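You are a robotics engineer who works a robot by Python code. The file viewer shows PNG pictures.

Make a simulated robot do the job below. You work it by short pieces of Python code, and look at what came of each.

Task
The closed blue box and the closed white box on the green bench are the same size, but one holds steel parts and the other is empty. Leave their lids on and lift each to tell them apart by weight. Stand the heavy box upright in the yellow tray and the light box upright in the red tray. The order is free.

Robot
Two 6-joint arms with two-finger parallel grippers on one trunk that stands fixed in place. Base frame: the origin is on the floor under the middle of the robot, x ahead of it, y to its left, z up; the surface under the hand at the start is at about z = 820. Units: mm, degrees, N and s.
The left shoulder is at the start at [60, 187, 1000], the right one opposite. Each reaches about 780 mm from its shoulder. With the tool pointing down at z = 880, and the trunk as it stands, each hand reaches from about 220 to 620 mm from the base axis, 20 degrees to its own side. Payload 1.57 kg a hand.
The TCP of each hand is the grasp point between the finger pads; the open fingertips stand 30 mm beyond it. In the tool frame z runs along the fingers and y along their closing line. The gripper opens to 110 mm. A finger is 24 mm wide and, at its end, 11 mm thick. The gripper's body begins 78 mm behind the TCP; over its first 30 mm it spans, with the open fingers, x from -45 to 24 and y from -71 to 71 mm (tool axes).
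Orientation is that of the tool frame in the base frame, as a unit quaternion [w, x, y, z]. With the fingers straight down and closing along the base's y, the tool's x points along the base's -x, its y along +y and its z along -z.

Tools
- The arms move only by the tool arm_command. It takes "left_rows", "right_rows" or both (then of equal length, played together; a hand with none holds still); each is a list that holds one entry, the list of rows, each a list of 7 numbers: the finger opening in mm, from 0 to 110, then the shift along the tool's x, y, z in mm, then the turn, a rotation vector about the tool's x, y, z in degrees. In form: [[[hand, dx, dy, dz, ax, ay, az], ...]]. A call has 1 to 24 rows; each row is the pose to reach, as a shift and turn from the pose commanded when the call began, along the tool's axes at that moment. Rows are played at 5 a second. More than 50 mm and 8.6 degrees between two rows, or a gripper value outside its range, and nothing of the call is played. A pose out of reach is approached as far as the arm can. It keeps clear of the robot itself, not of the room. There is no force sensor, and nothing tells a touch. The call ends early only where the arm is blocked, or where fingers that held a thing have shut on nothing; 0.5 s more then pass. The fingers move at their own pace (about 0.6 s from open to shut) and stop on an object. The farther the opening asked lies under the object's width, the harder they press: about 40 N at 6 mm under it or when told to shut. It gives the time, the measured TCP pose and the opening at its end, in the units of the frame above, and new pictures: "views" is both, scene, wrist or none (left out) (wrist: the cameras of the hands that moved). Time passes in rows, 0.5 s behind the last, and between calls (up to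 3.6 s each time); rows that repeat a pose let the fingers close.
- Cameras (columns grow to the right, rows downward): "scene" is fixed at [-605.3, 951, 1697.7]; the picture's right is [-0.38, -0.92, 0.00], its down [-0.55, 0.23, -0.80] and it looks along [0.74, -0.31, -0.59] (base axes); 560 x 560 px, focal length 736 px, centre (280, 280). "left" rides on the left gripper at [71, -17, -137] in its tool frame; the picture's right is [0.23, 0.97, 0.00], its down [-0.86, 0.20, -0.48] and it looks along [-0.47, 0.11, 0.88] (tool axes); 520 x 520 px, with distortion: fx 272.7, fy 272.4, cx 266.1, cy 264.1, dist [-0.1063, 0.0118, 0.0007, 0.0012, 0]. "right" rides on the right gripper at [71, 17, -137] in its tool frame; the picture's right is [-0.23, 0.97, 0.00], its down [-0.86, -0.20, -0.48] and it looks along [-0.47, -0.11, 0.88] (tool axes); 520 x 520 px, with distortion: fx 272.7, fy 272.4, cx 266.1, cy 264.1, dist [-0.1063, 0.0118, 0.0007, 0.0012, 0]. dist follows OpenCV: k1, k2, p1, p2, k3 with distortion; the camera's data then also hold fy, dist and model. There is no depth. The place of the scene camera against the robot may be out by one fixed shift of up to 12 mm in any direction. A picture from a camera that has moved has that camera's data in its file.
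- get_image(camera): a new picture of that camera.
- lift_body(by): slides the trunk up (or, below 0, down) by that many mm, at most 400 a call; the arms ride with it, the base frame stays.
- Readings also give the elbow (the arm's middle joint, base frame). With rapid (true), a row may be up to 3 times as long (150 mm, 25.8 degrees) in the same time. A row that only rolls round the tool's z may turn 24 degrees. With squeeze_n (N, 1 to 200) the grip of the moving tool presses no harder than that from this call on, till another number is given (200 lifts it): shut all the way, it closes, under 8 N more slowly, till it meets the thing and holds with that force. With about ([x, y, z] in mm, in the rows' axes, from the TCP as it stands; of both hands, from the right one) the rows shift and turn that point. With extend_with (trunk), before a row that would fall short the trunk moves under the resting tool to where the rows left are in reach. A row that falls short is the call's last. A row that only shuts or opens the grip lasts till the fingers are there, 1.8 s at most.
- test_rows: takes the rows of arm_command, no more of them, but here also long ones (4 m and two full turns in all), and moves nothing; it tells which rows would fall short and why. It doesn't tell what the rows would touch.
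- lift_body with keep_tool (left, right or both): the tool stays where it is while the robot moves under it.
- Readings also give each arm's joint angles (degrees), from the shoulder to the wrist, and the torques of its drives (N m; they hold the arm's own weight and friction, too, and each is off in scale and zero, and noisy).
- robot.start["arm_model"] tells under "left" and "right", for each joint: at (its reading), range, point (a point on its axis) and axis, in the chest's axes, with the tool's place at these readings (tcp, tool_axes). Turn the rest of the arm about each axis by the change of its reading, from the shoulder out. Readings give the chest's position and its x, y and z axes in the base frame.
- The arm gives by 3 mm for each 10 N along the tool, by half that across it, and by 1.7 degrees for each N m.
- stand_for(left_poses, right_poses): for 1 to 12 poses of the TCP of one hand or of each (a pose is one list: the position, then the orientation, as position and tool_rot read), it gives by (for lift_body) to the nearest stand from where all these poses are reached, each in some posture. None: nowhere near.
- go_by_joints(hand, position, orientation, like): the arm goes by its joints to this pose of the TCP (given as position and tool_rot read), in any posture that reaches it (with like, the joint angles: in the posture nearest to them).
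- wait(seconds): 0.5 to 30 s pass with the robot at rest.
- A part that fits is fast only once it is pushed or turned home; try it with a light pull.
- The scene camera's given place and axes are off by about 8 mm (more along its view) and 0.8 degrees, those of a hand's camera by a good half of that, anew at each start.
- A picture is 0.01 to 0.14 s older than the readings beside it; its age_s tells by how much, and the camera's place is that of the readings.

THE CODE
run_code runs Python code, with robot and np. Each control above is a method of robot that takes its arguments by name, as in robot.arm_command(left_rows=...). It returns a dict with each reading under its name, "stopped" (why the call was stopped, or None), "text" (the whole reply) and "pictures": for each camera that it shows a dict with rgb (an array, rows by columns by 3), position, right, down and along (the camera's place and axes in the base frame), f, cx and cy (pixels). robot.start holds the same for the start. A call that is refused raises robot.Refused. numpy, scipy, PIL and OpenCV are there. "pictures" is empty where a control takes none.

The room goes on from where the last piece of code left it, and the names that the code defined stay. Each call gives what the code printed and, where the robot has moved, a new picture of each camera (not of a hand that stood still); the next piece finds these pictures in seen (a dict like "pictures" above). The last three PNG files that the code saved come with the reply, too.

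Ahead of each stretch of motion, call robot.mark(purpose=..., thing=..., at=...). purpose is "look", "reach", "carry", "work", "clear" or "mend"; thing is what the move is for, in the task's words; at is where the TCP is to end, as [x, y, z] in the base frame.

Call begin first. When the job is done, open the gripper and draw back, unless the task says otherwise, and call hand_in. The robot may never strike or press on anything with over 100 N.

Request:
begin()

```text
The code runs in /workdir/runs/start0.
t: 0.0
left_position: [142.2, 433.8, 1058.2]
left_tool_rot: [0.0, 0.0, 1.0, -0.001]
left_gripper_width: 110.0
left_joint angles: [71.6, -5.8, 0.0, 99.8, 0.0, 86.0, -71.6]
left_joint torques: [0.04, -5.84, 0.03, -5.73, -0.01, 0.04, 0.05]
left_elbow: [59.6, 192.1, 1286.7]
right_position: [398.3, 77.7, 1084.8]
right_tool_rot: [0.001, 0.0, 1.0, 0.0]
right_gripper_width: 110.0
right_joint angles: [-37.8, 41.7, 0.0, 23.1, 0.0, 115.1, 37.9]
right_joint torques: [0.07, -9.82, 0.09, -5.78, 0.03, -0.02, -0.01]
right_elbow: [232.9, -55.6, 1189.8]
trunk travel left (down, up): [-528.0, 462.0]
chest position: [0.8, 1.6, 999.7]
chest axes: [[1.0, -0.0002, -0.0004], [0.0002, 1.0, -0.0013], [0.0004, 0.0013, 1.0]]
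at 0 s; pictures: scene, right, left
```

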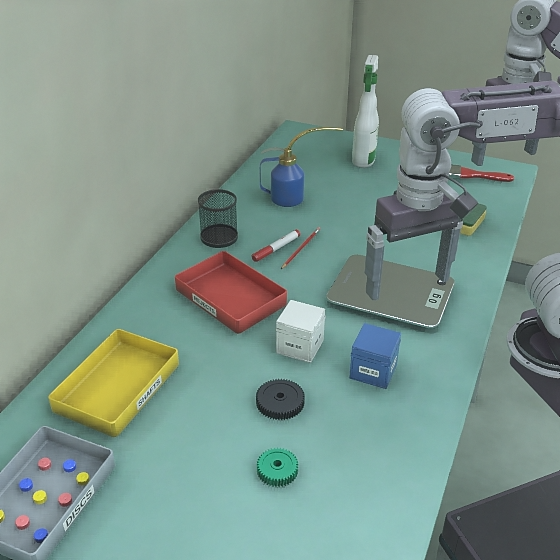

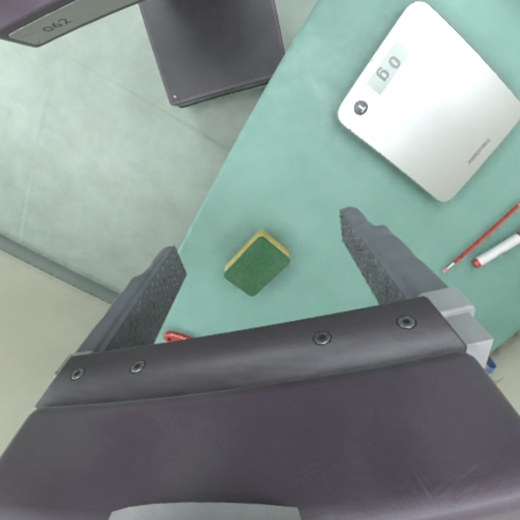

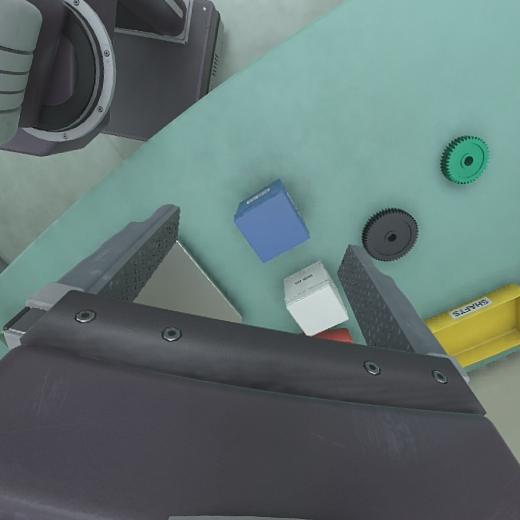

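```python
import cv2, json
from PIL import Image
S=robot.start
print(S.keys())
print(S['arm_model'])
for k,p in S['pictures'].items():
    print(k,{a:b for a,b in p.items() if a!='rgb'})
def crop(p,box,s,name):
    im=Image.fromarray(np.asarray(p['rgb']).astype(np.uint8)).crop(box)
    im=im.resize((im.width*s,im.height*s),Image.BICUBIC); im.save(name)
P=S['pictures']
crop(P['scene'],(260,280,420,410),6,'a.png')
crop(P['left'],(220,165,370,350),6,'b.png')
crop(P['scene'],(40,240,300,450),4,'c.png')
```

```text
dict_keys(['stopped', 'text', 't', 'left_position', 'left_tool_rot', 'left_gripper_width', 'left_joint angles', 'left_joint torques', 'left_elbow', 'right_position', 'right_tool_rot', 'right_gripper_width', 'right_joint angles', 'right_joint torques', 'right_elbow', 'trunk travel left (down, up)', 'chest position', 'chest axes', 'pictures', 'arm_model'])
{'left': {'at': [71.59, -5.8, 0.0, 99.82, -0.01, 85.96, -71.59], 'range': [[-129.0, 129.0], [-18.0, 155.0], [0.0, 0.0], [2.0, 147.0], [-164.0, 164.0], [-55.0, 115.0], [-172.0, 172.0]], 'point': [[59.7, 186.2, -99.4], [59.6, 186.1, 0.6], [56.9, 177.8, 85.9], [60.9, 189.9, 288.2], [87.0, 268.2, 316.0], [140.8, 429.9, 304.2], [140.8, 430.0, 234.2]], 'axis': [[-0.0004, -0.0013, 1.0], [-0.9488, 0.3158, 0.0001], [0.0, 0.0, 0.0], [-0.9488, 0.3158, 0.0001], [-0.315, -0.9466, 0.0688], [-0.9488, 0.3158, 0.0002], [-0.0003, -0.0016, 1.0]], 'slides': [False, False, False, False, False, False, False], 'tcp': [140.9, 430.3, 61.2], 'tool_axes': [[-1.0, 0.0, -0.0003], [0.0, 1.0, 0.0016], [0.0003, 0.0016, -1.0]]}, 'right': {'at': [-37.84, 41.67, 0.0, 23.06, 0.01, 115.14, 37.86], 'range': [[-129.0, 129.0], [-18.0, 155.0], [0.0, 0.0], [2.0, 147.0], [-164.0, 164.0], [-55.0, 115.0], [-172.0, 172.0]], 'point': [[59.7, -188.5, -99.9], [59.6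, -188.7, 0.1], [104.6, -153.8, 64.2], [229.2, -57.1, 191.6], [275.4, -21.3, 256.2], [397.4, 73.4, 329.3], [397.6, 73.6, 259.3]], 'axis': [[0.0004, 0.0013, -1.0], [-0.6134, 0.7897, 0.0008], [0.0, 0.0, 0.0], [-0.6134, 0.7897, 0.0008], [0.714, 0.5542, 0.4278], [-0.6135, 0.7897, 0.001], [0.002, 0.0028, -1.0]], 'slides': [False, False, False, False, False, False, False], 'tcp': [397.9, 74.1, 86.3], 'tool_axes': [[-1.0, 0.0003, -0.002], [0.0003, 1.0, 0.0028], [0.002, 0.0028, -1.0]]}}
scene {'position': array([-605.3,  951. , 1697.7]), 'right': array([-0.3806, -0.9247,  0.    ]), 'down': array([-0.5488,  0.2259, -0.8048]), 'along': array([ 0.7443, -0.3063, -0.5935]), 'f': 736.5, 'cx': 280.0, 'cy': 280.0, 'age_s': 0.096}
right {'position': array([ 326.7,   94.8, 1222.1]), 'right': array([0.2295, 0.9733, 0.0011]), 'down': array([ 0.8539, -0.2018,  0.4798]), 'along': array([ 0.4672, -0.1091, -0.8774]), 'f': 272.7, 'cx': 266.1, 'cy': 264.1, 'fy': 272.4, 'dist': array([-0.1063,  0.0118,  0.0007,  0.0012,  0.    ]), 'model': 'radial', 'age_s': 0.12}
left {'position': array([  71. ,  417.1, 1197. ]), 'right': array([-0.2275,  0.9738, -0.0015]), 'down': array([0.8549, 0.2005, 0.4785]), 'along': array([ 0.4662,  0.1076, -0.8781]), 'f': 272.7, 'cx': 266.1, 'cy': 264.1, 'fy': 272.4, 'dist': array([-0.1063,  0.0118,  0.0007,  0.0012,  0.    ]), 'model': 'radial', 'age_s': 0.111}
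at 0 s; pictures: a.png, b.png, c.png
```

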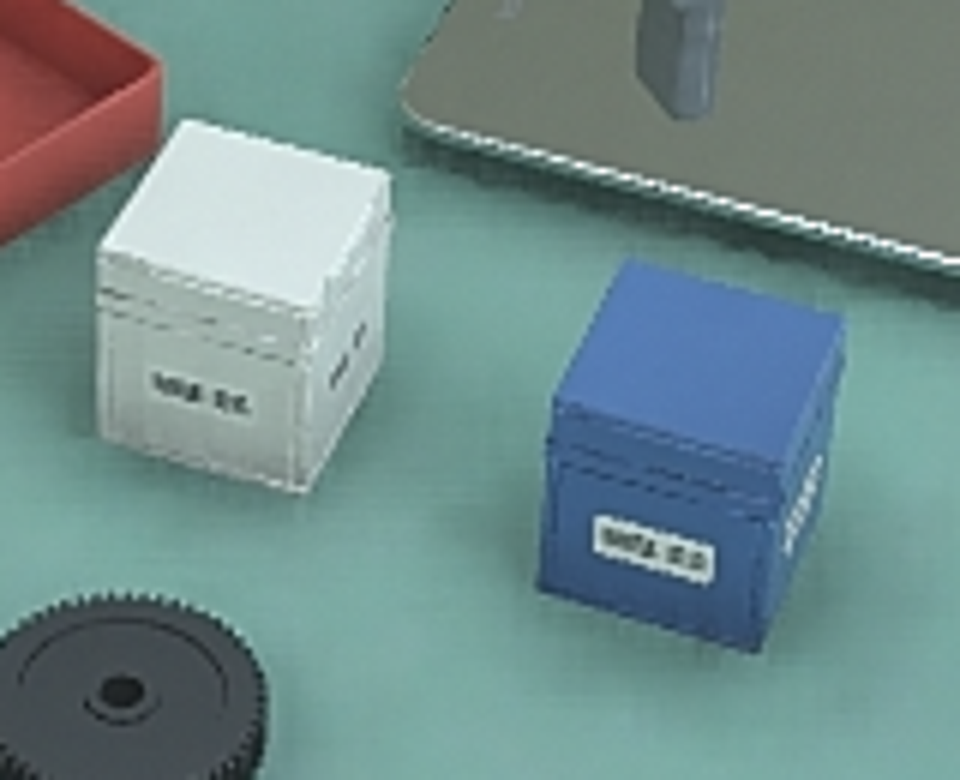

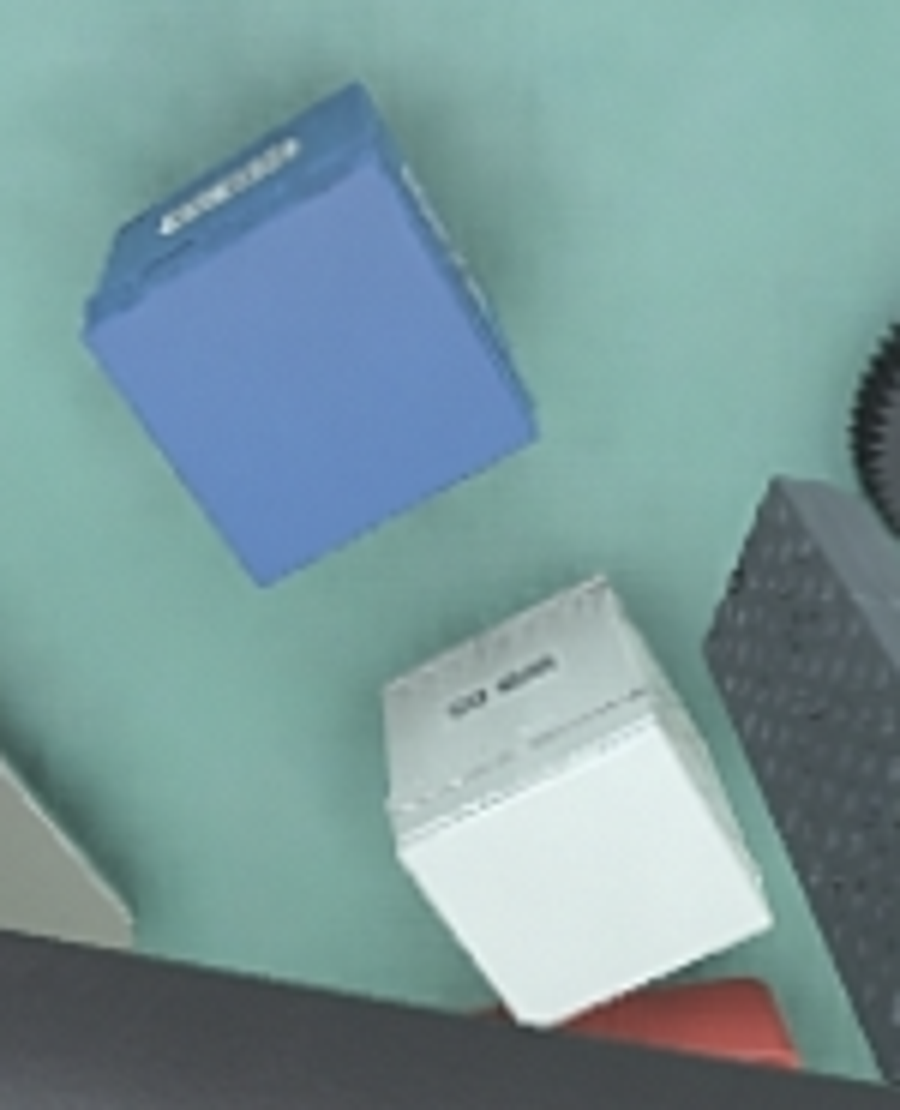

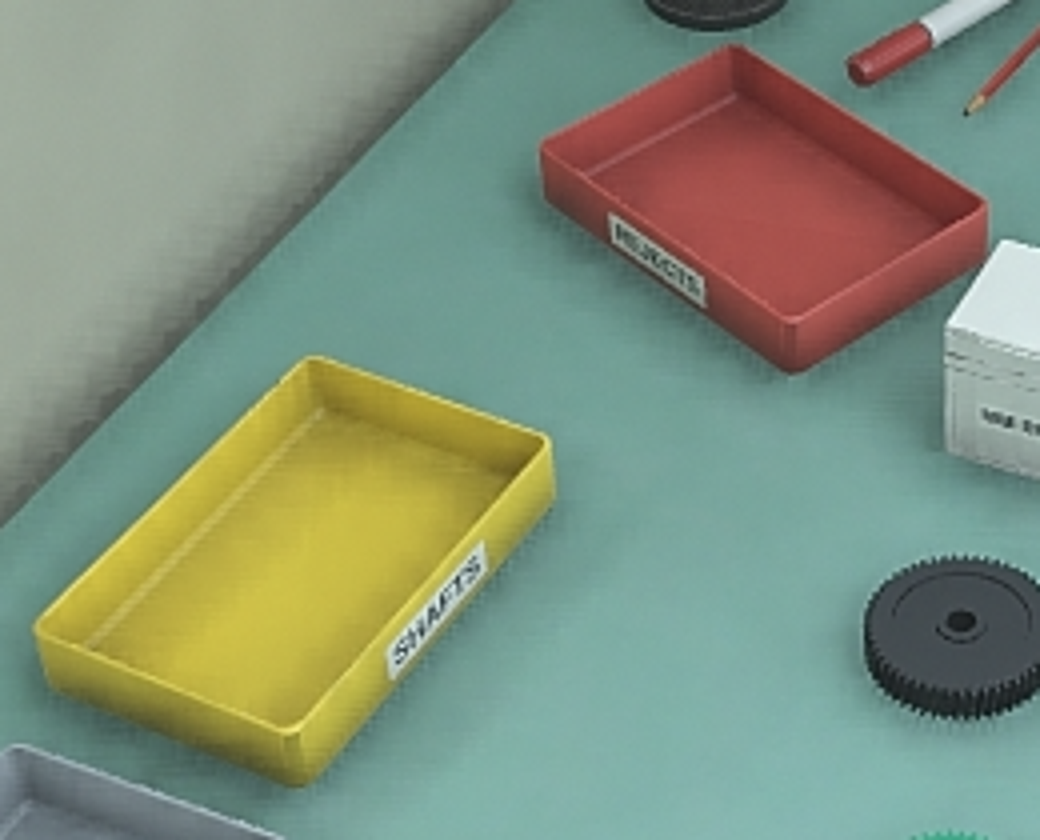

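```python
from scipy.spatial.transform import Rotation as Rot
np.set_printoptions(precision=2,suppress=True,linewidth=160)
def ray(p,u,v):
    K=np.array([[p['f'],0,p['cx']],[0,p.get('fy',p['f']),p['cy']],[0,0,1.]])
    d=np.array(p.get('dist',np.zeros(5)),float)
    x,y=cv2.undistortPointsIter(np.array([[[u,v]]],float),K,d,None,None,(3,100,1e-9))[0,0] if hasattr(cv2,'undistortPointsIter') else cv2.undistortPoints(np.array([[[u,v]]],float),K,d)[0,0]
    r=x*np.array(p['right'])+y*np.array(p['down'])+np.array(p['along'])
    return np.array(p['position'],float),r/np.linalg.norm(r)
def onz(p,u,v,z):
    o,r=ray(p,u,v); return o+r*(z-o[2])/r[2]
def tri(*rays):
    A=np.zeros((3,3));b=np.zeros(3)
    for o,r in rays:
        M=np.eye(3)-np.outer(r,r);A+=M;b+=M@o
    x=np.linalg.solve(A,b)
    return x,[round(float(np.linalg.norm(np.cross(x-o,r))),1) for o,r in rays]
def proj(p,X):
    X=np.atleast_2d(X)-np.array(p['position'])
    C=np.stack([X@np.array(p[k]) for k in('right','down','along')],1)
    K=np.array([[p['f'],0,p['cx']],[0,p.get('fy',p['f']),p['cy']],[0,0,1.]])
    return cv2.projectPoints(C,np.zeros(3),np.zeros(3),K,np.array(p.get('dist',np.zeros(5)),float))[0][:,0]
sa=lambda x,y:(260+x/6-.5,280+y/6-.5)
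lb=lambda x,y:(220+x/6-.5,165+y/6-.5)
sc=lambda x,y:(40+x/4-.5,240+y/4-.5)
pairs={'b1':((557,396),(535,435)),'b2':((632,258),(263,587)),'b3':((843,314),(85,340)),'b4':((779,462),(375,160)),'b4bot':((762,655),(358,82)),
'w1':((100,248),(773,923)),'w2':((185,119),(530,1035)),'w3':((389,172),(398,852)),'w4':((313,310),(656,722)),'w4bot':((305,494),(602,574))}
for k,(a,b) in pairs.items():
    print(k,*tri(ray(P['scene'],*sa(*a)),ray(P['left'],*lb(*b))))
print('gear',*tri(ray(P['scene'],280,395),ray(P['left'],392,237)))
print('gear',*tri(ray(P['scene'],277,463.5),ray(P['left'],468.5,160.5)))
for nm,pts,z in [('red top',[(541,148),(735,43),(992,203),(792,320)],850),('red bot',[(545,198),(793,375),(988,255)],820),('yel top',[(32,630),(310,354),(553,435),(294,735)],850),('yel bot',[(47,692),(302,789),(558,503)],820)]:
    print(nm,[onz(P['scene'],*sc(*q),z) for q in pts])
```

```text
b1 [184.79 496.31 896.8 ] [2.1, 2.1]
b2 [229.73 450.63 897.23] [1.3, 1.3]
b3 [185.87 405.97 896.22] [2.5, 2.5]
b4 [139.35 452.04 895.81] [2.6, 2.6]
b4bot [138.35 451.36 824.88] [2.1, 2.1]
w1 [290.63 588.61 897.35] [1.3, 1.3]
w2 [337.67 542.72 896.61] [0.9, 0.9]
w3 [292.33 496.79 895.17] [2.0, 2.0]
w4 [244.3  542.82 895.65] [1.8, 1.8]
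w4bot [244.3  542.98 826.04] [2.1, 2.1]
gear [176.5  627.94 841.78] [1.7, 1.7]
gear [ 49.32 684.8  841.97] [1.8, 1.8]
red top [array([546.62, 699.1 , 850.  ]), array([597.21, 582.04, 850.  ]), array([421.96, 512.82, 850.  ]), array([375.77, 630.35, 850.  ])]
red bot [array([546.08, 699.84, 820.  ]), array([373.1 , 631.91, 820.  ]), array([420.89, 515.16, 820.  ])]
yel top [array([308.11, 976.26, 850.  ]), array([435.07, 836.93, 850.  ]), array([341.63, 751.8 , 850.  ]), array([212.82, 891.45, 850.  ])]
yel bot [array([302.71, 976.61, 820.  ]), array([212.7, 892.4, 820. ]), array([331.6 , 754.99, 820.  ])]
at 0 s; pictures: none, as the robot has not moved
```

```python
crop(P['scene'],(340,80,520,320),5,'a.png')
crop(P['scene'],(440,0,560,180),6,'b.png')
print('cam in scene',proj(P['scene'],P['left']['position']),proj(P['scene'],P['right']['position']))
print('edge',onz(P['scene'],537,166,822),onz(P['scene'],431,558,822),onz(P['left'],0,272,822),onz(P['left'],345,0,822))
print('scale',[onz(P['scene'],*q,842) for q in [(326,297),(437,328),(456,279),(352,254)]])
print('scaleR',[onz(P['right'],*q,842) for q in [(335,117),(445,205),(420,-3)]])
from scipy.optimize import least_squares
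M=S['arm_model']['left']
q0=np.array(M['at']);PT=np.array(M['point']);AX=np.array(M['axis']);RG=np.array(M['range'])
CH=np.array(S['chest position']);CA=np.array(S['chest axes']).T
idx=[0,1,3,4,5,6]
def fk(q,ch=CH,full=False):
    R=np.eye(3);t=np.zeros(3);pts=[];axs=[]
    for i in range(7):
        pts.append(ch+CA@(R@PT[i]+t));axs.append(CA@R@AX[i])
        if i==2: continue
        Ri=Rot.from_rotvec(AX[i]/np.linalg.norm(AX[i])*np.radians(q[i]-q0[i])).as_matrix()
        t=t+R@(PT[i]-Ri@PT[i]);R=R@Ri
    p=ch+CA@(R@np.array(M['tcp'])+t);Rt=CA@R@np.array(M['tool_axes']).T
    return (p,Rt,np.array(pts),np.array(axs)) if full else (p,Rt)
Rdown=np.diag([-1.,1,-1])
def ori(yaw,tilt,top=False):
    R=Rot.from_euler('z',yaw,degrees=True).as_matrix()@Rot.from_euler('y',-tilt,degrees=True).as_matrix()@Rdown
    return R@np.diag([-1.,-1,1]) if top else R
def ik(p,R,qi,dz=0):
    def f(x):
        q=np.zeros(7);q[idx]=x;a,b=fk(q,CH+[0,0,dz])
        return np.r_[a-p,200*Rot.from_matrix(b@R.T).as_rotvec()]
    r=least_squares(f,np.clip(np.array(qi)[idx],RG[idx,0]+.1,RG[idx,1]-.1),bounds=(RG[idx,0],RG[idx,1]))
    q=np.zeros(7);q[idx]=r.x;return q,round(float(np.linalg.norm(r.fun)),1)
for top in (False,True):
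    print('top',top)
    q=q0
    for nm,p,yaw in [('blue',[185,451,860],134),('blue up',[185,451,960],134),('red',[475,602,862],100),('yel',[330,845,930],78),('yel',[330,845,862],78),('yel',[330,845,862],68),('yel',[330,845,862],55)]:
        q,e=ik(np.array(p),ori(yaw,53,top),q);print(nm,p,yaw,q,e)
```

```text
cam in scene [[460.52 212.16]] [[539.94  88.39]]
edge [ 695.26 -288.87  822.  ] [-157.22  550.26  822.  ] [395.18  -1.33 822.  ] [-76.16 471.74 822.  ]
scale [array([384.31, 449.33, 842.  ]), array([225.83, 303.62, 842.  ]), array([339.5 , 188.94, 842.  ]), array([494.77, 338.21, 842.  ])]
scaleR [array([342.34, 180.94, 842.  ]), array([492.41, 329.74, 842.  ]), array([228.74, 299.08, 842.  ])]
top False
blue [185, 451, 860] 134 [ 25.5   29.79   0.   130.44 -59.72  61.27 158.55] 0.0
blue up [185, 451, 960] 134 [ 25.5   12.65   0.   125.62 -52.09  73.71 138.88] 0.0
red [475, 602, 862] 100 [ 26.47  61.57   0.    58.85 -62.17  60.   107.29] 0.0
yel [330, 845, 930] 78 [ 63.89  62.36   0.    41.26 -25.83  26.56  32.02] 0.0
yel [330, 845, 862] 78 [ 63.89  67.63   0.    45.87 -38.73  18.14  45.93] 0.0
yel [330, 845, 862] 68 [67.6  66.14  0.   49.05 -1.6  11.81  1.81] 0.0
yel [330, 845, 862] 55 [ 72.4   68.47   0.    44.09  42.18  20.82 -50.94] 0.0
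top True
blue [185, 451, 860] 134 [ 25.51  29.77   0.   130.46 -59.73  61.27 -21.46] 0.0
blue up [185, 451, 960] 134 [ 25.51  12.63   0.   125.63 -52.09  73.72 -41.13] 0.0
red [475, 602, 862] 100 [ 26.48  61.56   0.    58.86 -62.17  60.   -72.72] 0.0
yel [330, 845, 930] 78 [  63.89   62.37    0.     41.21  -25.79   26.59 -148.02] 0.0
yel [330, 845, 862] 78 [  63.89   67.64    0.     45.83  -38.67   18.16 -134.14] 0.0
yel [330, 845, 862] 68 [  67.15   65.99    0.     49.54   -7.52   11.39 -172.  ] 3.0
yel [330, 845, 862] 55 [  66.88   63.31    0.     58.54  -14.67    1.86 -172.  ] 38.9
at 0 s; pictures: a.png, b.png
```

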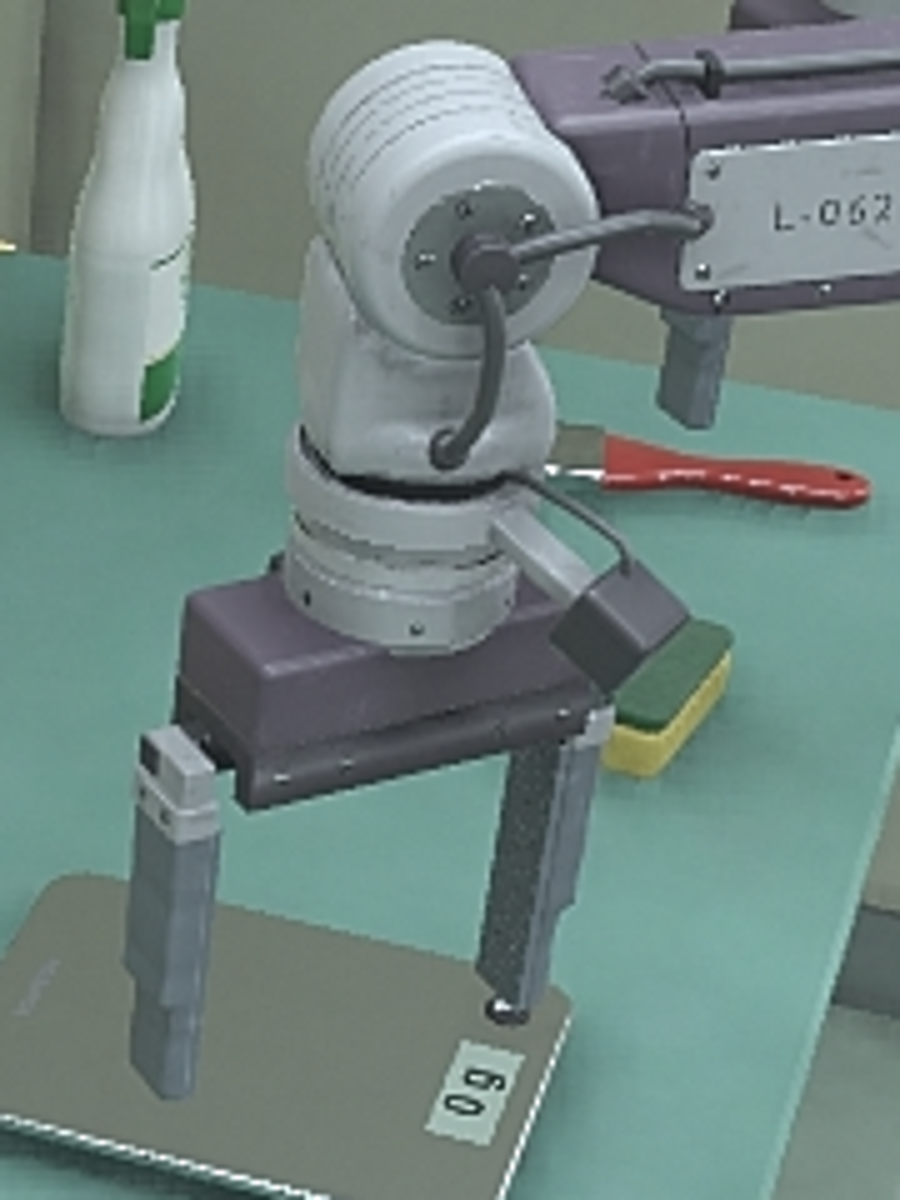

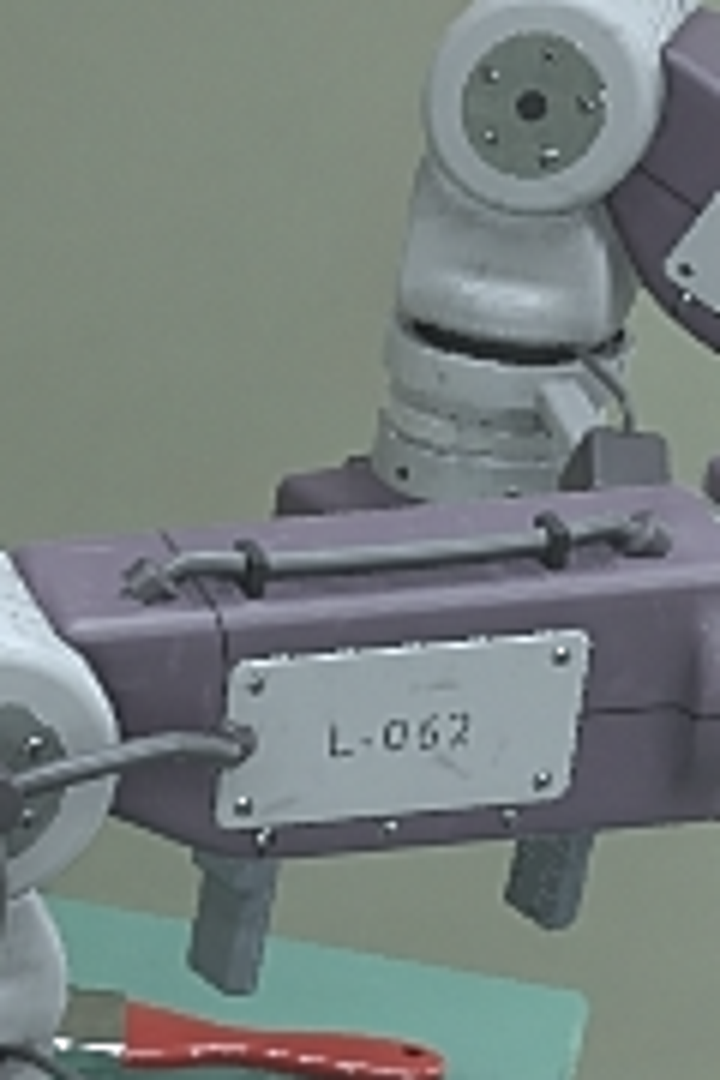

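```python
def Rq(q): return Rot.from_quat([q[1],q[2],q[3],q[0]]).as_matrix()
def qR(R):
    x=Rot.from_matrix(R).as_quat();return [float(x[3]),*map(float,x[:3])]
cur=dict(p=np.array(S['left_position'],float),R=Rq(S['left_tool_rot']),q=q0.copy())
def mkrows(poses):
    rows=[]
    for w,p,R in poses:
        rows.append([float(w),*map(float,cur['R'].T@(np.array(p)-cur['p'])),*map(float,Rot.from_matrix(cur['R'].T@R).as_rotvec(degrees=True))])
    return rows
def check(poses,show=True):
    q=cur['q'];pp,RR=cur['p'],cur['R']
    for w,p,R in poses:
        q,e=ik(np.array(p),R,q)
        if show: print(round(w),np.array(p),'step',round(np.linalg.norm(p-pp),1),round(np.degrees(Rot.from_matrix(RR.T@R).magnitude()),1),q,e)
        pp,RR=np.array(p),R
    print(robot.test_rows(left_rows=[mkrows(poses)])['text'])
LOG=[]
def play(poses,views='both',**k):
    r=robot.arm_command(left_rows=[mkrows(poses)],views=views,**k)
    print(r['text']);LOG.append(r)
    if r['stopped']: cur.update(p=np.array(r['left_position']),R=Rq(r['left_tool_rot']))
    else: cur.update(p=np.array(poses[-1][1],float),R=poses[-1][2])
    cur['q']=np.array(r['left_joint angles'])
    return r
def ease(n,a=3):
    v=np.array([min(1,(i+.7)/a,(n-i-.3)/a) for i in range(n)]);return np.cumsum(v)/v.sum()
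pre=np.array([195,441,950.])
path1=[(110,cur['p']+(pre-cur['p'])*s,ori(134*s,53*s)) for s in ease(21)]
check(path1)
print(robot.stand_for(left_poses=[[185,451,862]+qR(ori(134,53)),[330,845,864]+qR(ori(48,53)),[475,602,864]+qR(ori(103,53))])['text'])
for y in (42,46,50):print(ik(np.array([330,845,864]),ori(y,53),[72,68,0,44,42,20,-50]))
```

```text
110 [ 142.87  433.89 1056.83] step 1.5 1.8 [ 72.11  -5.59   0.   100.39   0.64  84.97 -70.45] 0.0
110 [ 144.5   434.11 1053.5 ] step 3.7 4.4 [ 73.17  -6.06   0.   101.66   2.14  83.51 -67.56] 0.0
110 [ 147.08  434.47 1048.2 ] step 5.9 7.0 [ 74.71  -7.12   0.   104.08   4.39  80.78 -62.93] 0.0
110 [ 149.95  434.86 1042.32] step 6.6 7.8 [ 76.1   -8.71   0.   107.26   6.64  77.2  -57.66] 0.0
110 [ 152.82  435.25 1036.44] step 6.6 7.8 [ 77.06 -10.68   0.   110.89   8.53  73.08 -52.11] 0.0
110 [ 155.69  435.64 1030.56] step 6.6 7.8 [ 77.44 -12.96   0.   114.85   9.92  68.45 -46.07] 0.0
110 [ 158.56  436.03 1024.68] step 6.6 7.8 [ 77.06 -15.47   0.   119.04  10.59  63.34 -39.21] 0.0
110 [ 161.43  436.42 1018.8 ] step 6.6 7.8 [ 75.7  -18.     0.   123.24  10.17  57.87 -31.04] 0.3
110 [ 164.3   436.81 1012.92] step 6.6 7.8 [ 73.24 -18.     0.   125.23   8.1   53.51 -20.99] 8.4
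110 [ 167.17  437.2  1007.04] step 6.6 7.8 [ 69.12 -18.     0.   127.37   3.36  48.88  -7.56] 15.5
110 [ 170.03  437.6  1001.16] step 6.6 7.8 [ 62.91 -18.     0.   129.84  -5.46  44.59  11.  ] 20.3
110 [172.9  437.99 995.28] step 6.6 7.8 [ 54.84 -18.     0.   132.95 -18.74  41.97  35.13] 21.3
110 [175.77 438.38 989.4 ] step 6.6 7.8 [ 46.48 -18.     0.   136.59 -33.06  42.15  60.64] 16.9
110 [178.64 438.77 983.52] step 6.6 7.8 [ 39.61 -18.     0.   139.99 -43.84  44.52  81.81] 7.5
110 [181.51 439.16 977.64] step 6.6 7.8 [ 33.97 -15.95   0.   141.44 -50.53  48.67  98.54] 0.0
110 [184.38 439.55 971.76] step 6.6 7.8 [ 29.01 -10.14   0.   140.11 -54.11  54.43 112.82] 0.0
110 [187.25 439.94 965.88] step 6.6 7.8 [ 25.66  -3.6    0.   137.53 -55.05  59.97 123.74] 0.0
110 [190.12 440.33 960.  ] step 6.6 7.8 [ 23.71   3.24   0.   133.8  -54.28  65.23 131.99] 0.0
110 [192.7  440.69 954.7 ] step 5.9 7.0 [ 22.94   9.44   0.   129.58 -52.69  69.82 137.62] 0.0
110 [194.33 440.91 951.37] step 3.7 4.4 [ 22.85  13.29   0.   126.56 -51.41  72.71 140.46] 0.0
110 [195. 441. 950.] step 1.5 1.8 [ 22.89  14.87   0.   125.24 -50.84  73.9  141.5 ] 0.0
left hand would fall short: row 9, 10, 11, 12, 13, 14, 15, 16, 17, 18, 19, 20, 21 (row 9: joint 2 at its end (1 is at the shoulder); short by 7.0 mm and 8.0 degrees; another posture of the arm reaches the last pose; with extend_with the robot looks for a place from which the rows are in reach)
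by: None
(array([ 76.62,  82.28,   0.  ,  14.24,  40.95,  43.66, -54.6 ]), 0.8)
(array([ 75.43,  74.19,   0.  ,  31.42,  44.99,  33.7 , -58.49]), 0.0)
(array([ 74.12,  70.81,   0.  ,  38.62,  45.11,  27.42, -56.78]), 0.0)
at 0 s; pictures: scene
```

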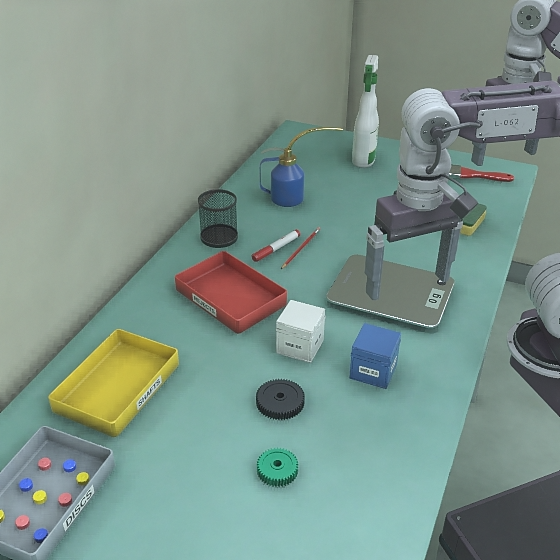

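```python
for nm,p,y,t in [('blue',[185,451,862],134,53),('blue',[185,451,862],134,58),('red',[475,602,864],103,53),('red',[475,602,864],95,53),('red',[475,602,864],100,57)]+[('yel',[330,845,864],y,t) for y in (48,55,62) for t in (53,58,63)]:
    print(nm,y,t,robot.stand_for(left_poses=[p+qR(ori(y,t))])['text'], robot.stand_for(left_poses=[p+qR(ori(y,t,True))])['text'])
path1=[(110,cur['p']+(pre-cur['p'])*s,ori(134*(1-(1-s)**1.25),53*s**3)) for s in ease(23)]
check(path1)
```

```text
blue 134 53 by: 0.0 by: 0.0
blue 134 58 by: 0.0 by: 0.0
red 103 53 by: 0.0 by: 0.0
red 95 53 by: 0.0 by: 0.0
red 100 57 by: 0.0 by: 0.0
yel 48 53 by: None by: None
yel 48 58 by: None by: None
yel 48 63 by: 0.0 by: 0.0
yel 55 53 by: None by: None
yel 55 58 by: 0.0 by: 0.0
yel 55 63 by: 0.0 by: 0.0
yel 62 53 by: None by: None
yel 62 58 by: 0.0 by: 0.0
yel 62 63 by: 0.0 by: 0.0
110 [ 142.8   433.88 1056.96] step 1.4 1.9 [ 71.53  -5.4    0.   100.16   0.    85.23 -69.6 ] 0.0
110 [ 144.27  434.08 1053.96] step 3.4 4.6 [ 71.24  -5.29   0.   100.73   0.    84.55 -64.69] 0.0
110 [ 146.6   434.4  1049.18] step 5.3 7.3 [ 70.79  -5.12   0.   101.64   0.03  83.46 -56.98] 0.0
110 [ 149.19  434.75 1043.88] step 5.9 8.0 [ 70.35  -4.95   0.   102.66   0.09  82.2  -48.56] 0.0
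110 [ 151.78  435.11 1038.58] step 5.9 7.9 [ 69.94  -4.83   0.   103.73   0.21  80.85 -40.31] 0.0
110 [ 154.36  435.46 1033.27] step 5.9 7.8 [ 69.57  -4.8    0.   104.91   0.35  79.34 -32.22] 0.0
110 [ 156.95  435.81 1027.97] step 5.9 7.6 [ 69.19  -4.92   0.   106.24   0.49  77.62 -24.25] 0.0
110 [ 159.54  436.16 1022.66] step 5.9 7.5 [ 68.75  -5.22   0.   107.77   0.54  75.64 -16.33] 0.0
110 [ 162.13  436.52 1017.36] step 5.9 7.4 [ 68.15  -5.71   0.   109.52   0.43  73.37  -8.36] 0.0
110 [ 164.72  436.87 1012.06] step 5.9 7.3 [ 67.31  -6.4    0.   111.49   0.02  70.79  -0.19] 0.0
110 [ 167.31  437.22 1006.75] step 5.9 7.2 [ 66.11  -7.26   0.   113.69  -0.86  67.92   8.37] 0.0
110 [ 169.89  437.58 1001.45] step 5.9 7.2 [ 64.4   -8.22   0.   116.07  -2.42  64.83  17.59] 0.0
110 [172.48 437.93 996.14] step 5.9 7.1 [ 62.05  -9.18   0.   118.56  -4.92  61.67  27.78] 0.0
110 [175.07 438.28 990.84] step 5.9 7.1 [ 58.92  -9.96   0.   121.07  -8.64  58.7   39.28] 0.0
110 [177.66 438.64 985.54] step 5.9 7.1 [ 54.96 -10.33   0.   123.46 -13.77  56.28  52.34] 0.0
110 [180.25 438.99 980.23] step 5.9 7.2 [ 50.2  -10.01   0.   125.58 -20.24  54.92  66.92] 0.0
110 [182.84 439.34 974.93] step 5.9 7.3 [ 44.85  -8.67   0.   127.24 -27.52  55.08  82.47] 0.0
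110 [185.42 439.69 969.62] step 5.9 7.4 [ 39.29  -6.06   0.   128.27 -34.67  56.95  97.96] 0.0
110 [188.01 440.05 964.32] step 5.9 7.6 [ 33.96  -2.04   0.   128.49 -40.8   60.38 112.32] 0.0
110 [190.6  440.4  959.02] step 5.9 7.8 [ 29.22   3.37   0.   127.83 -45.49  64.95 124.84] 0.0
110 [192.93 440.72 954.24] step 5.3 7.2 [ 25.63   9.22   0.   126.55 -48.56  69.65 134.36] 0.0
110 [194.4  440.92 951.24] step 3.4 4.6 [ 23.67  13.23   0.   125.56 -50.15  72.71 139.54] 0.0
110 [195. 441. 950.] step 1.4 1.9 [ 22.89  14.87   0.   125.24 -50.84  73.9  141.5 ] 0.0
every row is in reach
at 0 s; pictures: scene
```

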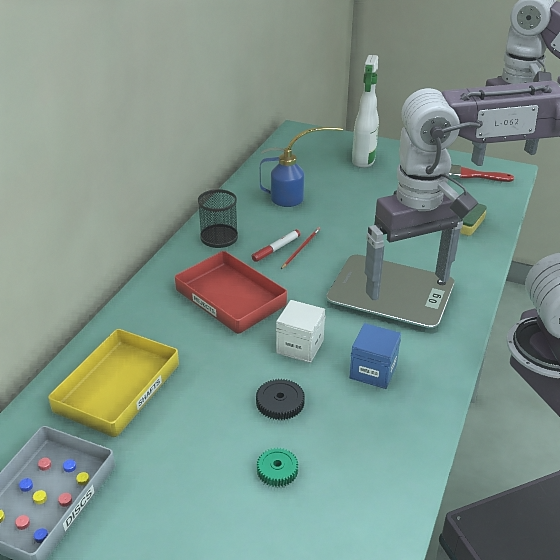

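```python
for t in (52,55,58):
  for y in (48,55,62):
    ps=[(110,np.array([250,600,1000.]),ori(60,25)),(110,np.array([300,780,950.]),ori(y,t)),(110,np.array([330,845,915.]),ori(y,t)),(110,np.array([330,845,864.]),ori(y,t))]
    w=ps[-1][1]-243*ps[-1][2][:,2]
    print(t,y,round(np.linalg.norm(w-[60,187,1000])),robot.test_rows(left_rows=[mkrows(ps)])['text'])
```

```text
52 48 535 every row is in reach
52 55 526 every row is in reach
52 62 521 every row is in reach
55 48 528 every row is in reach
55 55 519 every row is in reach
55 62 514 every row is in reach
58 48 522 every row is in reach
58 55 512 every row is in reach
58 62 507 every row is in reach
at 0 s; pictures: scene
```

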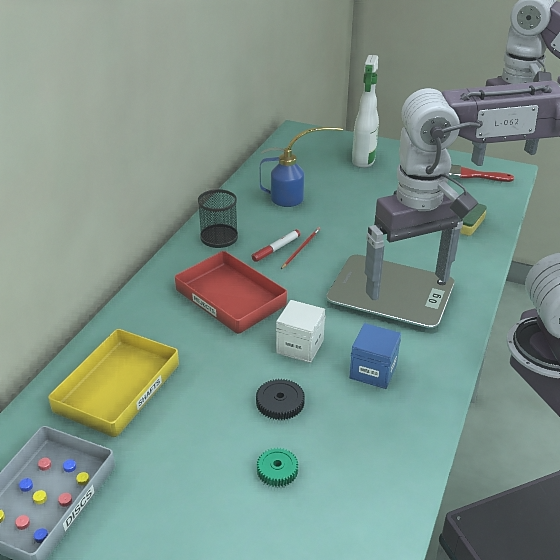

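```python
T=56
path1=[(110,cur['p']+(pre-cur['p'])*s,ori(134*(1-(1-s)**1.25),T*s**3)) for s in ease(23)]
t=robot.test_rows(left_rows=[mkrows(path1)])['text'];print(t)
assert 'every row' in t
robot.mark(purpose='reach',thing='blue box',at=[185,451,862])
r1=play(path1)
crop(r1['pictures']['left'],(0,0,520,520),2,'a.png')
```

```text
every row is in reach
t: 5.2
left_position: [194.7, 440.0, 949.5]
left_tool_rot: [-0.186, 0.812, -0.347, -0.432]
left_gripper_width: 110.0
left_joint angles: [21.1, 16.3, 0.0, 125.8, -52.4, 75.8, 144.4]
left_joint torques: [0.29, -8.67, -0.05, -4.13, -0.44, 0.59, 0.02]
left_elbow: [164.1, 226.2, 1265.0]
right_position: [399.0, 77.2, 1084.7]
right_tool_rot: [0.0, 0.0, 1.0, 0.0]
right_gripper_width: 110.0
right_joint angles: [-37.9, 42.3, 0.0, 21.9, 0.0, 115.8, 37.9]
right_joint torques: [-0.39, -9.56, 0.1, -6.08, 0.02, 0.02, 0.05]
right_elbow: [231.9, -52.2, 1187.7]
left joints allow a turn about the tool's z of: [310.0, -20.0]
trunk travel left (down, up): [-528.0, 462.0]
chest position: [1.3, 1.4, 999.7]
chest axes: [[1.0, 0.0, -0.0009], [0.0, 1.0, -0.0011], [0.0009, 0.0011, 1.0]]
at 5 s; pictures: scene, left, a.png
```

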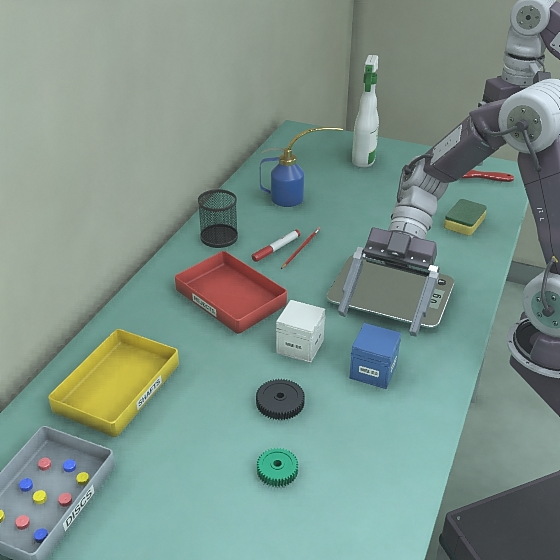

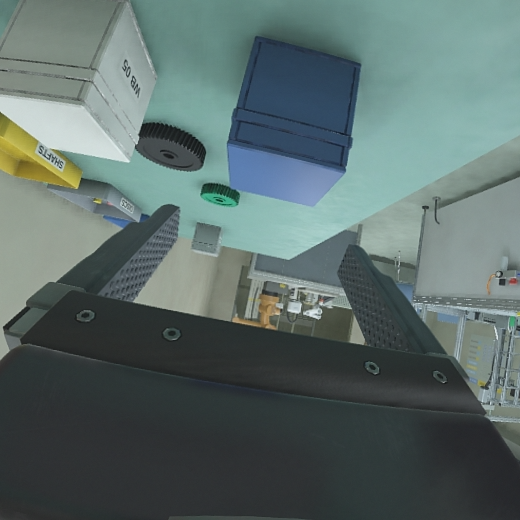

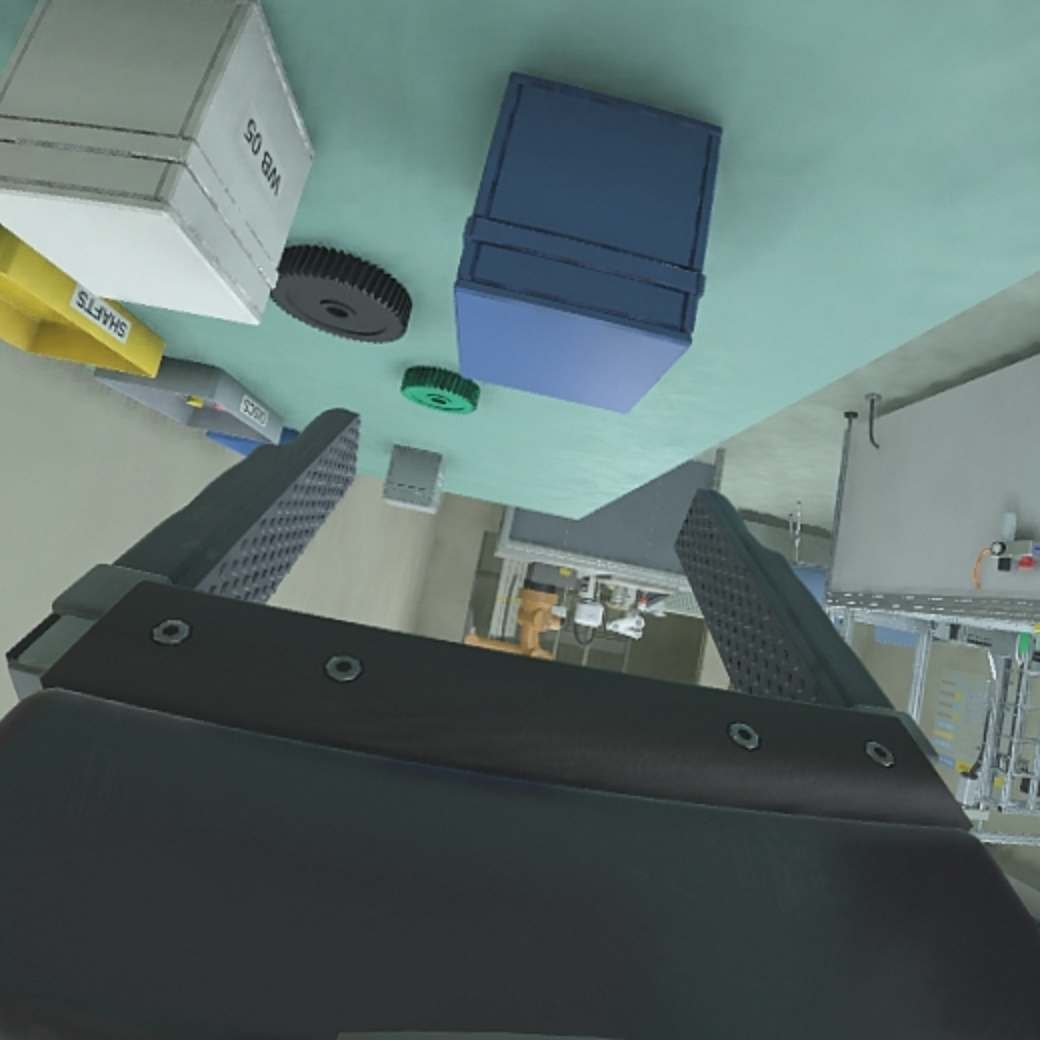

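```python
L1=r1['pictures']['left']
crop(L1,(210,20,380,220),5,'a.png')
crop(r1['pictures']['scene'],(320,210,460,350),7,'b.png')
h=lambda x,y:(x/2-.5,y/2-.5)
third={'b1':(460,375),'b2':(455,288),'b3':(692,343),'b4':(629,412),'w3':(167,210),'w4':(259,324),'w4bot':(314,155)}
for k,c in third.items():
    a,b=pairs[k]
    print(k,*tri(ray(P['left'],*lb(*b)),ray(L1,*h(*c))),*tri(ray(P['scene'],*sa(*a)),ray(P['left'],*lb(*b)),ray(L1,*h(*c))))
for z in (818,822,826):print(onz(L1,*h(512,72),z),onz(L1,*h(722,129),z))
for i in range(3):
    g=robot.get_image(camera='left');print(g.get('left_joint torques'),g['text'][:100])
```

```text
b1 [185.2  497.06 894.94] [2.1, 2.1] [185.95 496.75 895.93] [1.5, 2.9, 1.5]
b2 [230.93 451.38 895.19] [1.7, 1.7] [231.28 450.89 896.03] [0.9, 2.1, 1.6]
b3 [184.77 405.25 895.18] [1.1, 1.1] [186.08 405.85 895.87] [2.5, 2.5, 0.1]
b4 [138.06 451.14 894.91] [1.0, 1.0] [139.4  451.83 895.52] [2.8, 2.5, 0.4]
w3 [291.36 496.41 894.91] [1.0, 1.0] [292.08 496.83 895.44] [2.0, 2.0, 0.1]
w4 [244.87 543.36 894.57] [1.8, 1.8] [245.27 543.08 895.29] [1.2, 2.4, 1.2]
w4bot [245.05 543.75 821.98] [1.0, 1.0] [245.79 542.87 824.03] [2.2, 2.3, 0.6]
[229.29 455.63 818.  ] [181.35 408.1  818.  ]
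[231.53 452.6  822.  ] [184.87 406.33 822.  ]
[233.77 449.57 826.  ] [188.38 404.57 826.  ]
None taken
None taken
None taken
at 5 s; pictures: a.png, b.png
```

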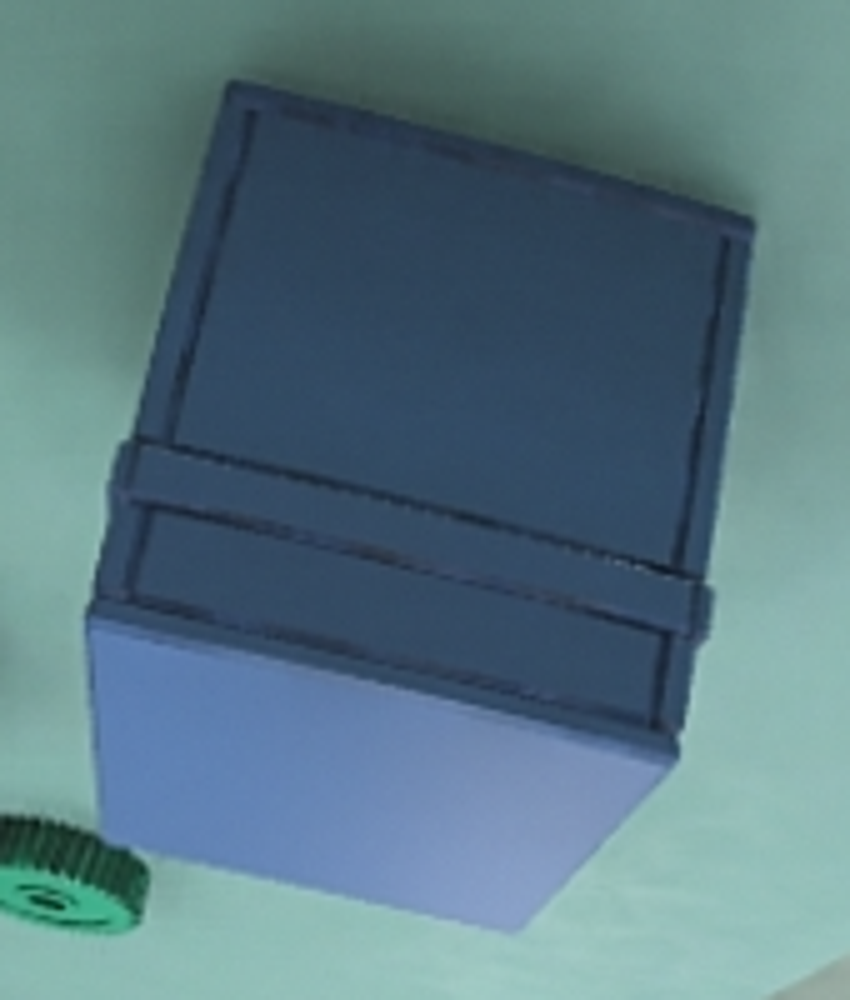

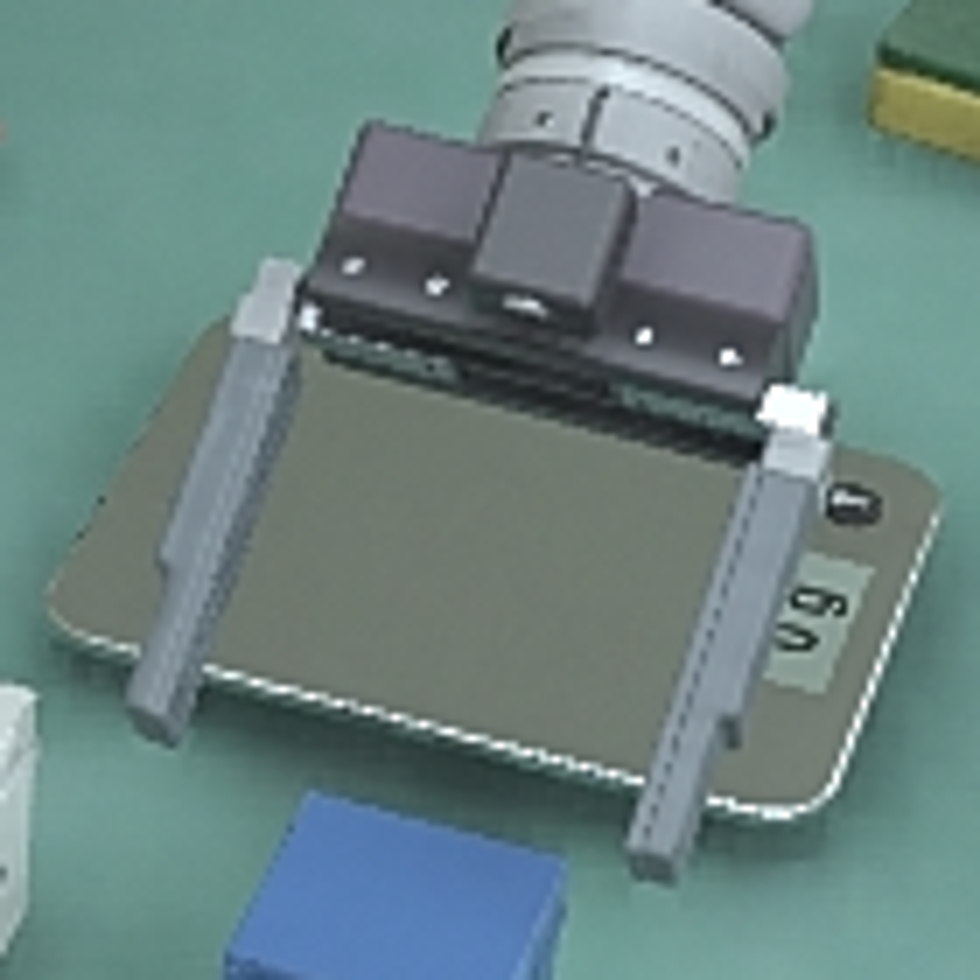

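```python
gB=np.array([185.5,451.5,862.])
RB=ori(134.6,T)
p0=cur['p'].copy()
path=[(110-20*s,p0+(gB-p0)*s,ori(134+.6*s,T)) for s in ease(6,2.5)]+[(0,gB,RB)]
r2=play(path,squeeze_n=40)
```

```text
t: 8.4
left_position: [186.1, 450.2, 864.8]
left_tool_rot: [-0.181, 0.815, -0.339, -0.435]
left_gripper_width: 66.5
left_joint angles: [24.0, 31.2, 0.0, 129.6, -59.3, 64.5, 160.2]
left_joint torques: [-0.07, -11.55, -0.01, -2.14, -0.29, 0.83, 0.07]
left_elbow: [220.2, 257.7, 1226.7]
right_position: [399.1, 77.4, 1084.7]
right_tool_rot: [0.0, 0.0, 1.0, 0.0]
right_gripper_width: 110.0
right_joint angles: [-37.9, 42.2, 0.0, 21.9, 0.0, 115.8, 37.9]
right_joint torques: [-0.04, -9.94, 0.1, -5.73, 0.05, -0.01, 0.0]
right_elbow: [231.9, -52.2, 1187.7]
left joints allow a turn about the tool's z of: [330.0, -10.0]
trunk travel left (down, up): [-528.0, 462.0]
chest position: [1.6, 1.0, 999.1]
chest axes: [[1.0, 0.0, -0.0011], [0.0, 1.0, -0.0014], [0.0011, 0.0014, 1.0]]
at 8 s; pictures: scene, left
```

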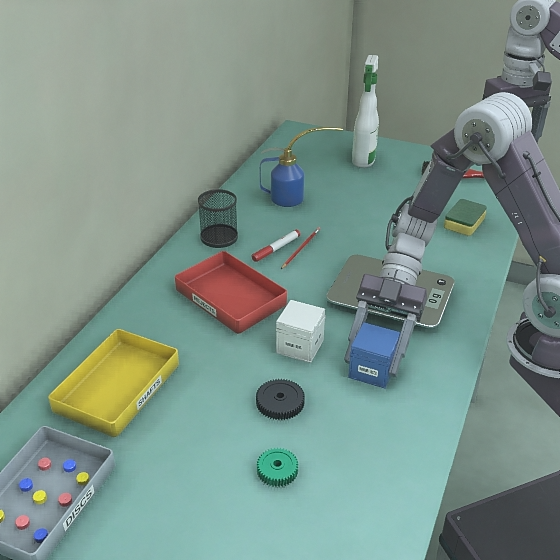

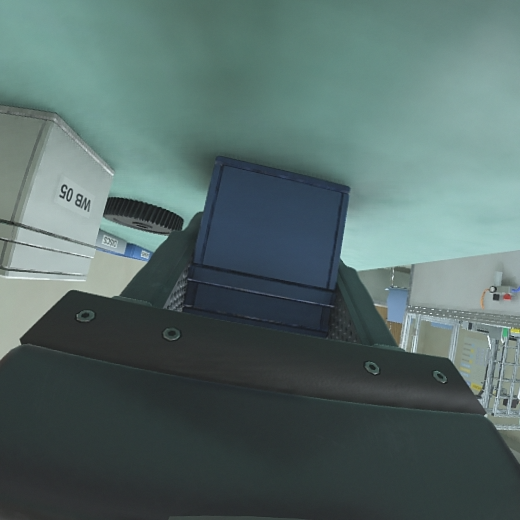

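```python
robot.mark(purpose='work',thing='blue box (lift to feel its weight)',at=pre.tolist())
path=[(0,gB+(pre-gB)*np.array([s*s,s*s,s]),ori(134.6-.6*s,T)) for s in ease(6,2.5)]
r3=play(path)
def lever(r):
    p,R,pts,axs=fk(np.array(r['left_joint angles']),np.array(r['chest position']),True)
    return np.array([np.cross((p-pts[i])/1000,[0,0,9.81])@axs[i] for i in range(7)])
d=np.array(r3['left_joint torques'])-np.array(r1['left_joint torques']);J=lever(r3)
print('dtau',d,'per kg',J,'kg',(d/np.where(abs(J)>.3,J,np.nan)))
```

```text
t: 10.1
left_position: [192.6, 438.9, 952.0]
left_tool_rot: [-0.184, 0.813, -0.346, -0.43]
left_gripper_width: 0.0
left_joint angles: [21.2, 15.6, 0.0, 126.1, -52.1, 75.8, 144.1]
left_joint torques: [-0.12, -8.59, -0.03, -3.93, -0.41, 0.66, 0.01]
left_elbow: [162.4, 226.0, 1267.5]
right_position: [398.9, 77.4, 1084.6]
right_tool_rot: [0.0, 0.0, 1.0, 0.0]
right_gripper_width: 110.0
right_joint angles: [-37.9, 42.3, 0.0, 21.8, 0.0, 115.8, 37.9]
right_joint torques: [-0.03, -10.28, 0.22, -5.57, 0.04, -0.06, -0.01]
right_elbow: [229.1, -53.9, 1188.3]
left joints allow a turn about the tool's z of: [310.0, -20.0]
trunk travel left (down, up): [-528.0, 462.0]
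chest position: [1.4, 0.8, 999.1]
chest axes: [[1.0, 0.0, -0.0009], [0.0, 1.0, -0.0012], [0.0009, 0.0012, 1.0]]
stopped in row 6 (left hand): the held thing left the tool; the commanded pose is now the measured one
dtau [-0.41  0.08  0.02  0.2   0.03  0.07 -0.01] per kg [-0.   -2.1   0.   -1.03 -1.13  1.59 -0.  ] kg [  nan -0.04   nan -0.19 -0.03  0.04   nan]
at 10 s; pictures: scene, left
```

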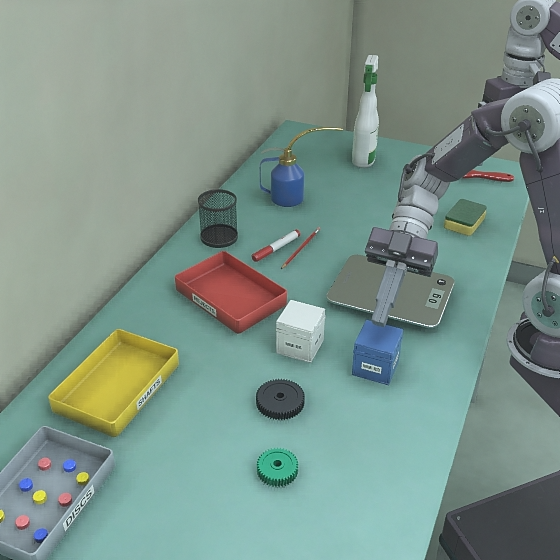

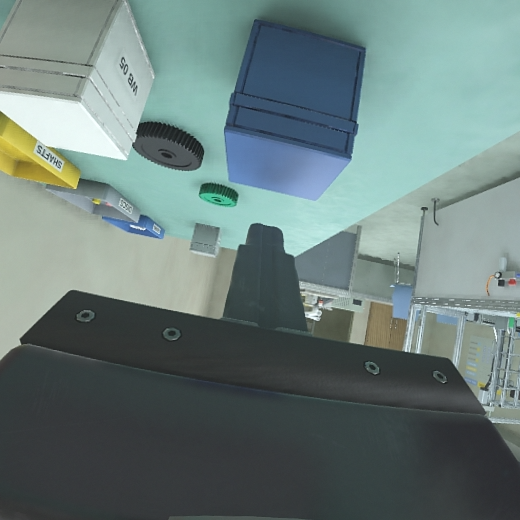

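```python
L2=r2['pictures']['left'];L3=r3['pictures']['left']
crop(L2,(100,130,420,370),3,'a.png')
a=Image.fromarray(r2['pictures']['scene']['rgb']).crop((335,290,435,400)).resize((700,770),Image.BICUBIC)
b=Image.fromarray(r3['pictures']['scene']['rgb']).crop((335,290,435,400)).resize((700,770),Image.BICUBIC)
c=Image.new('RGB',(1400,770));c.paste(a,(0,0));c.paste(b,(700,0));c.save('b.png')
crop(L3,(200,0,400,340),4,'c.png')
```

```text
at 10 s; pictures: a.png, b.png, c.png
```

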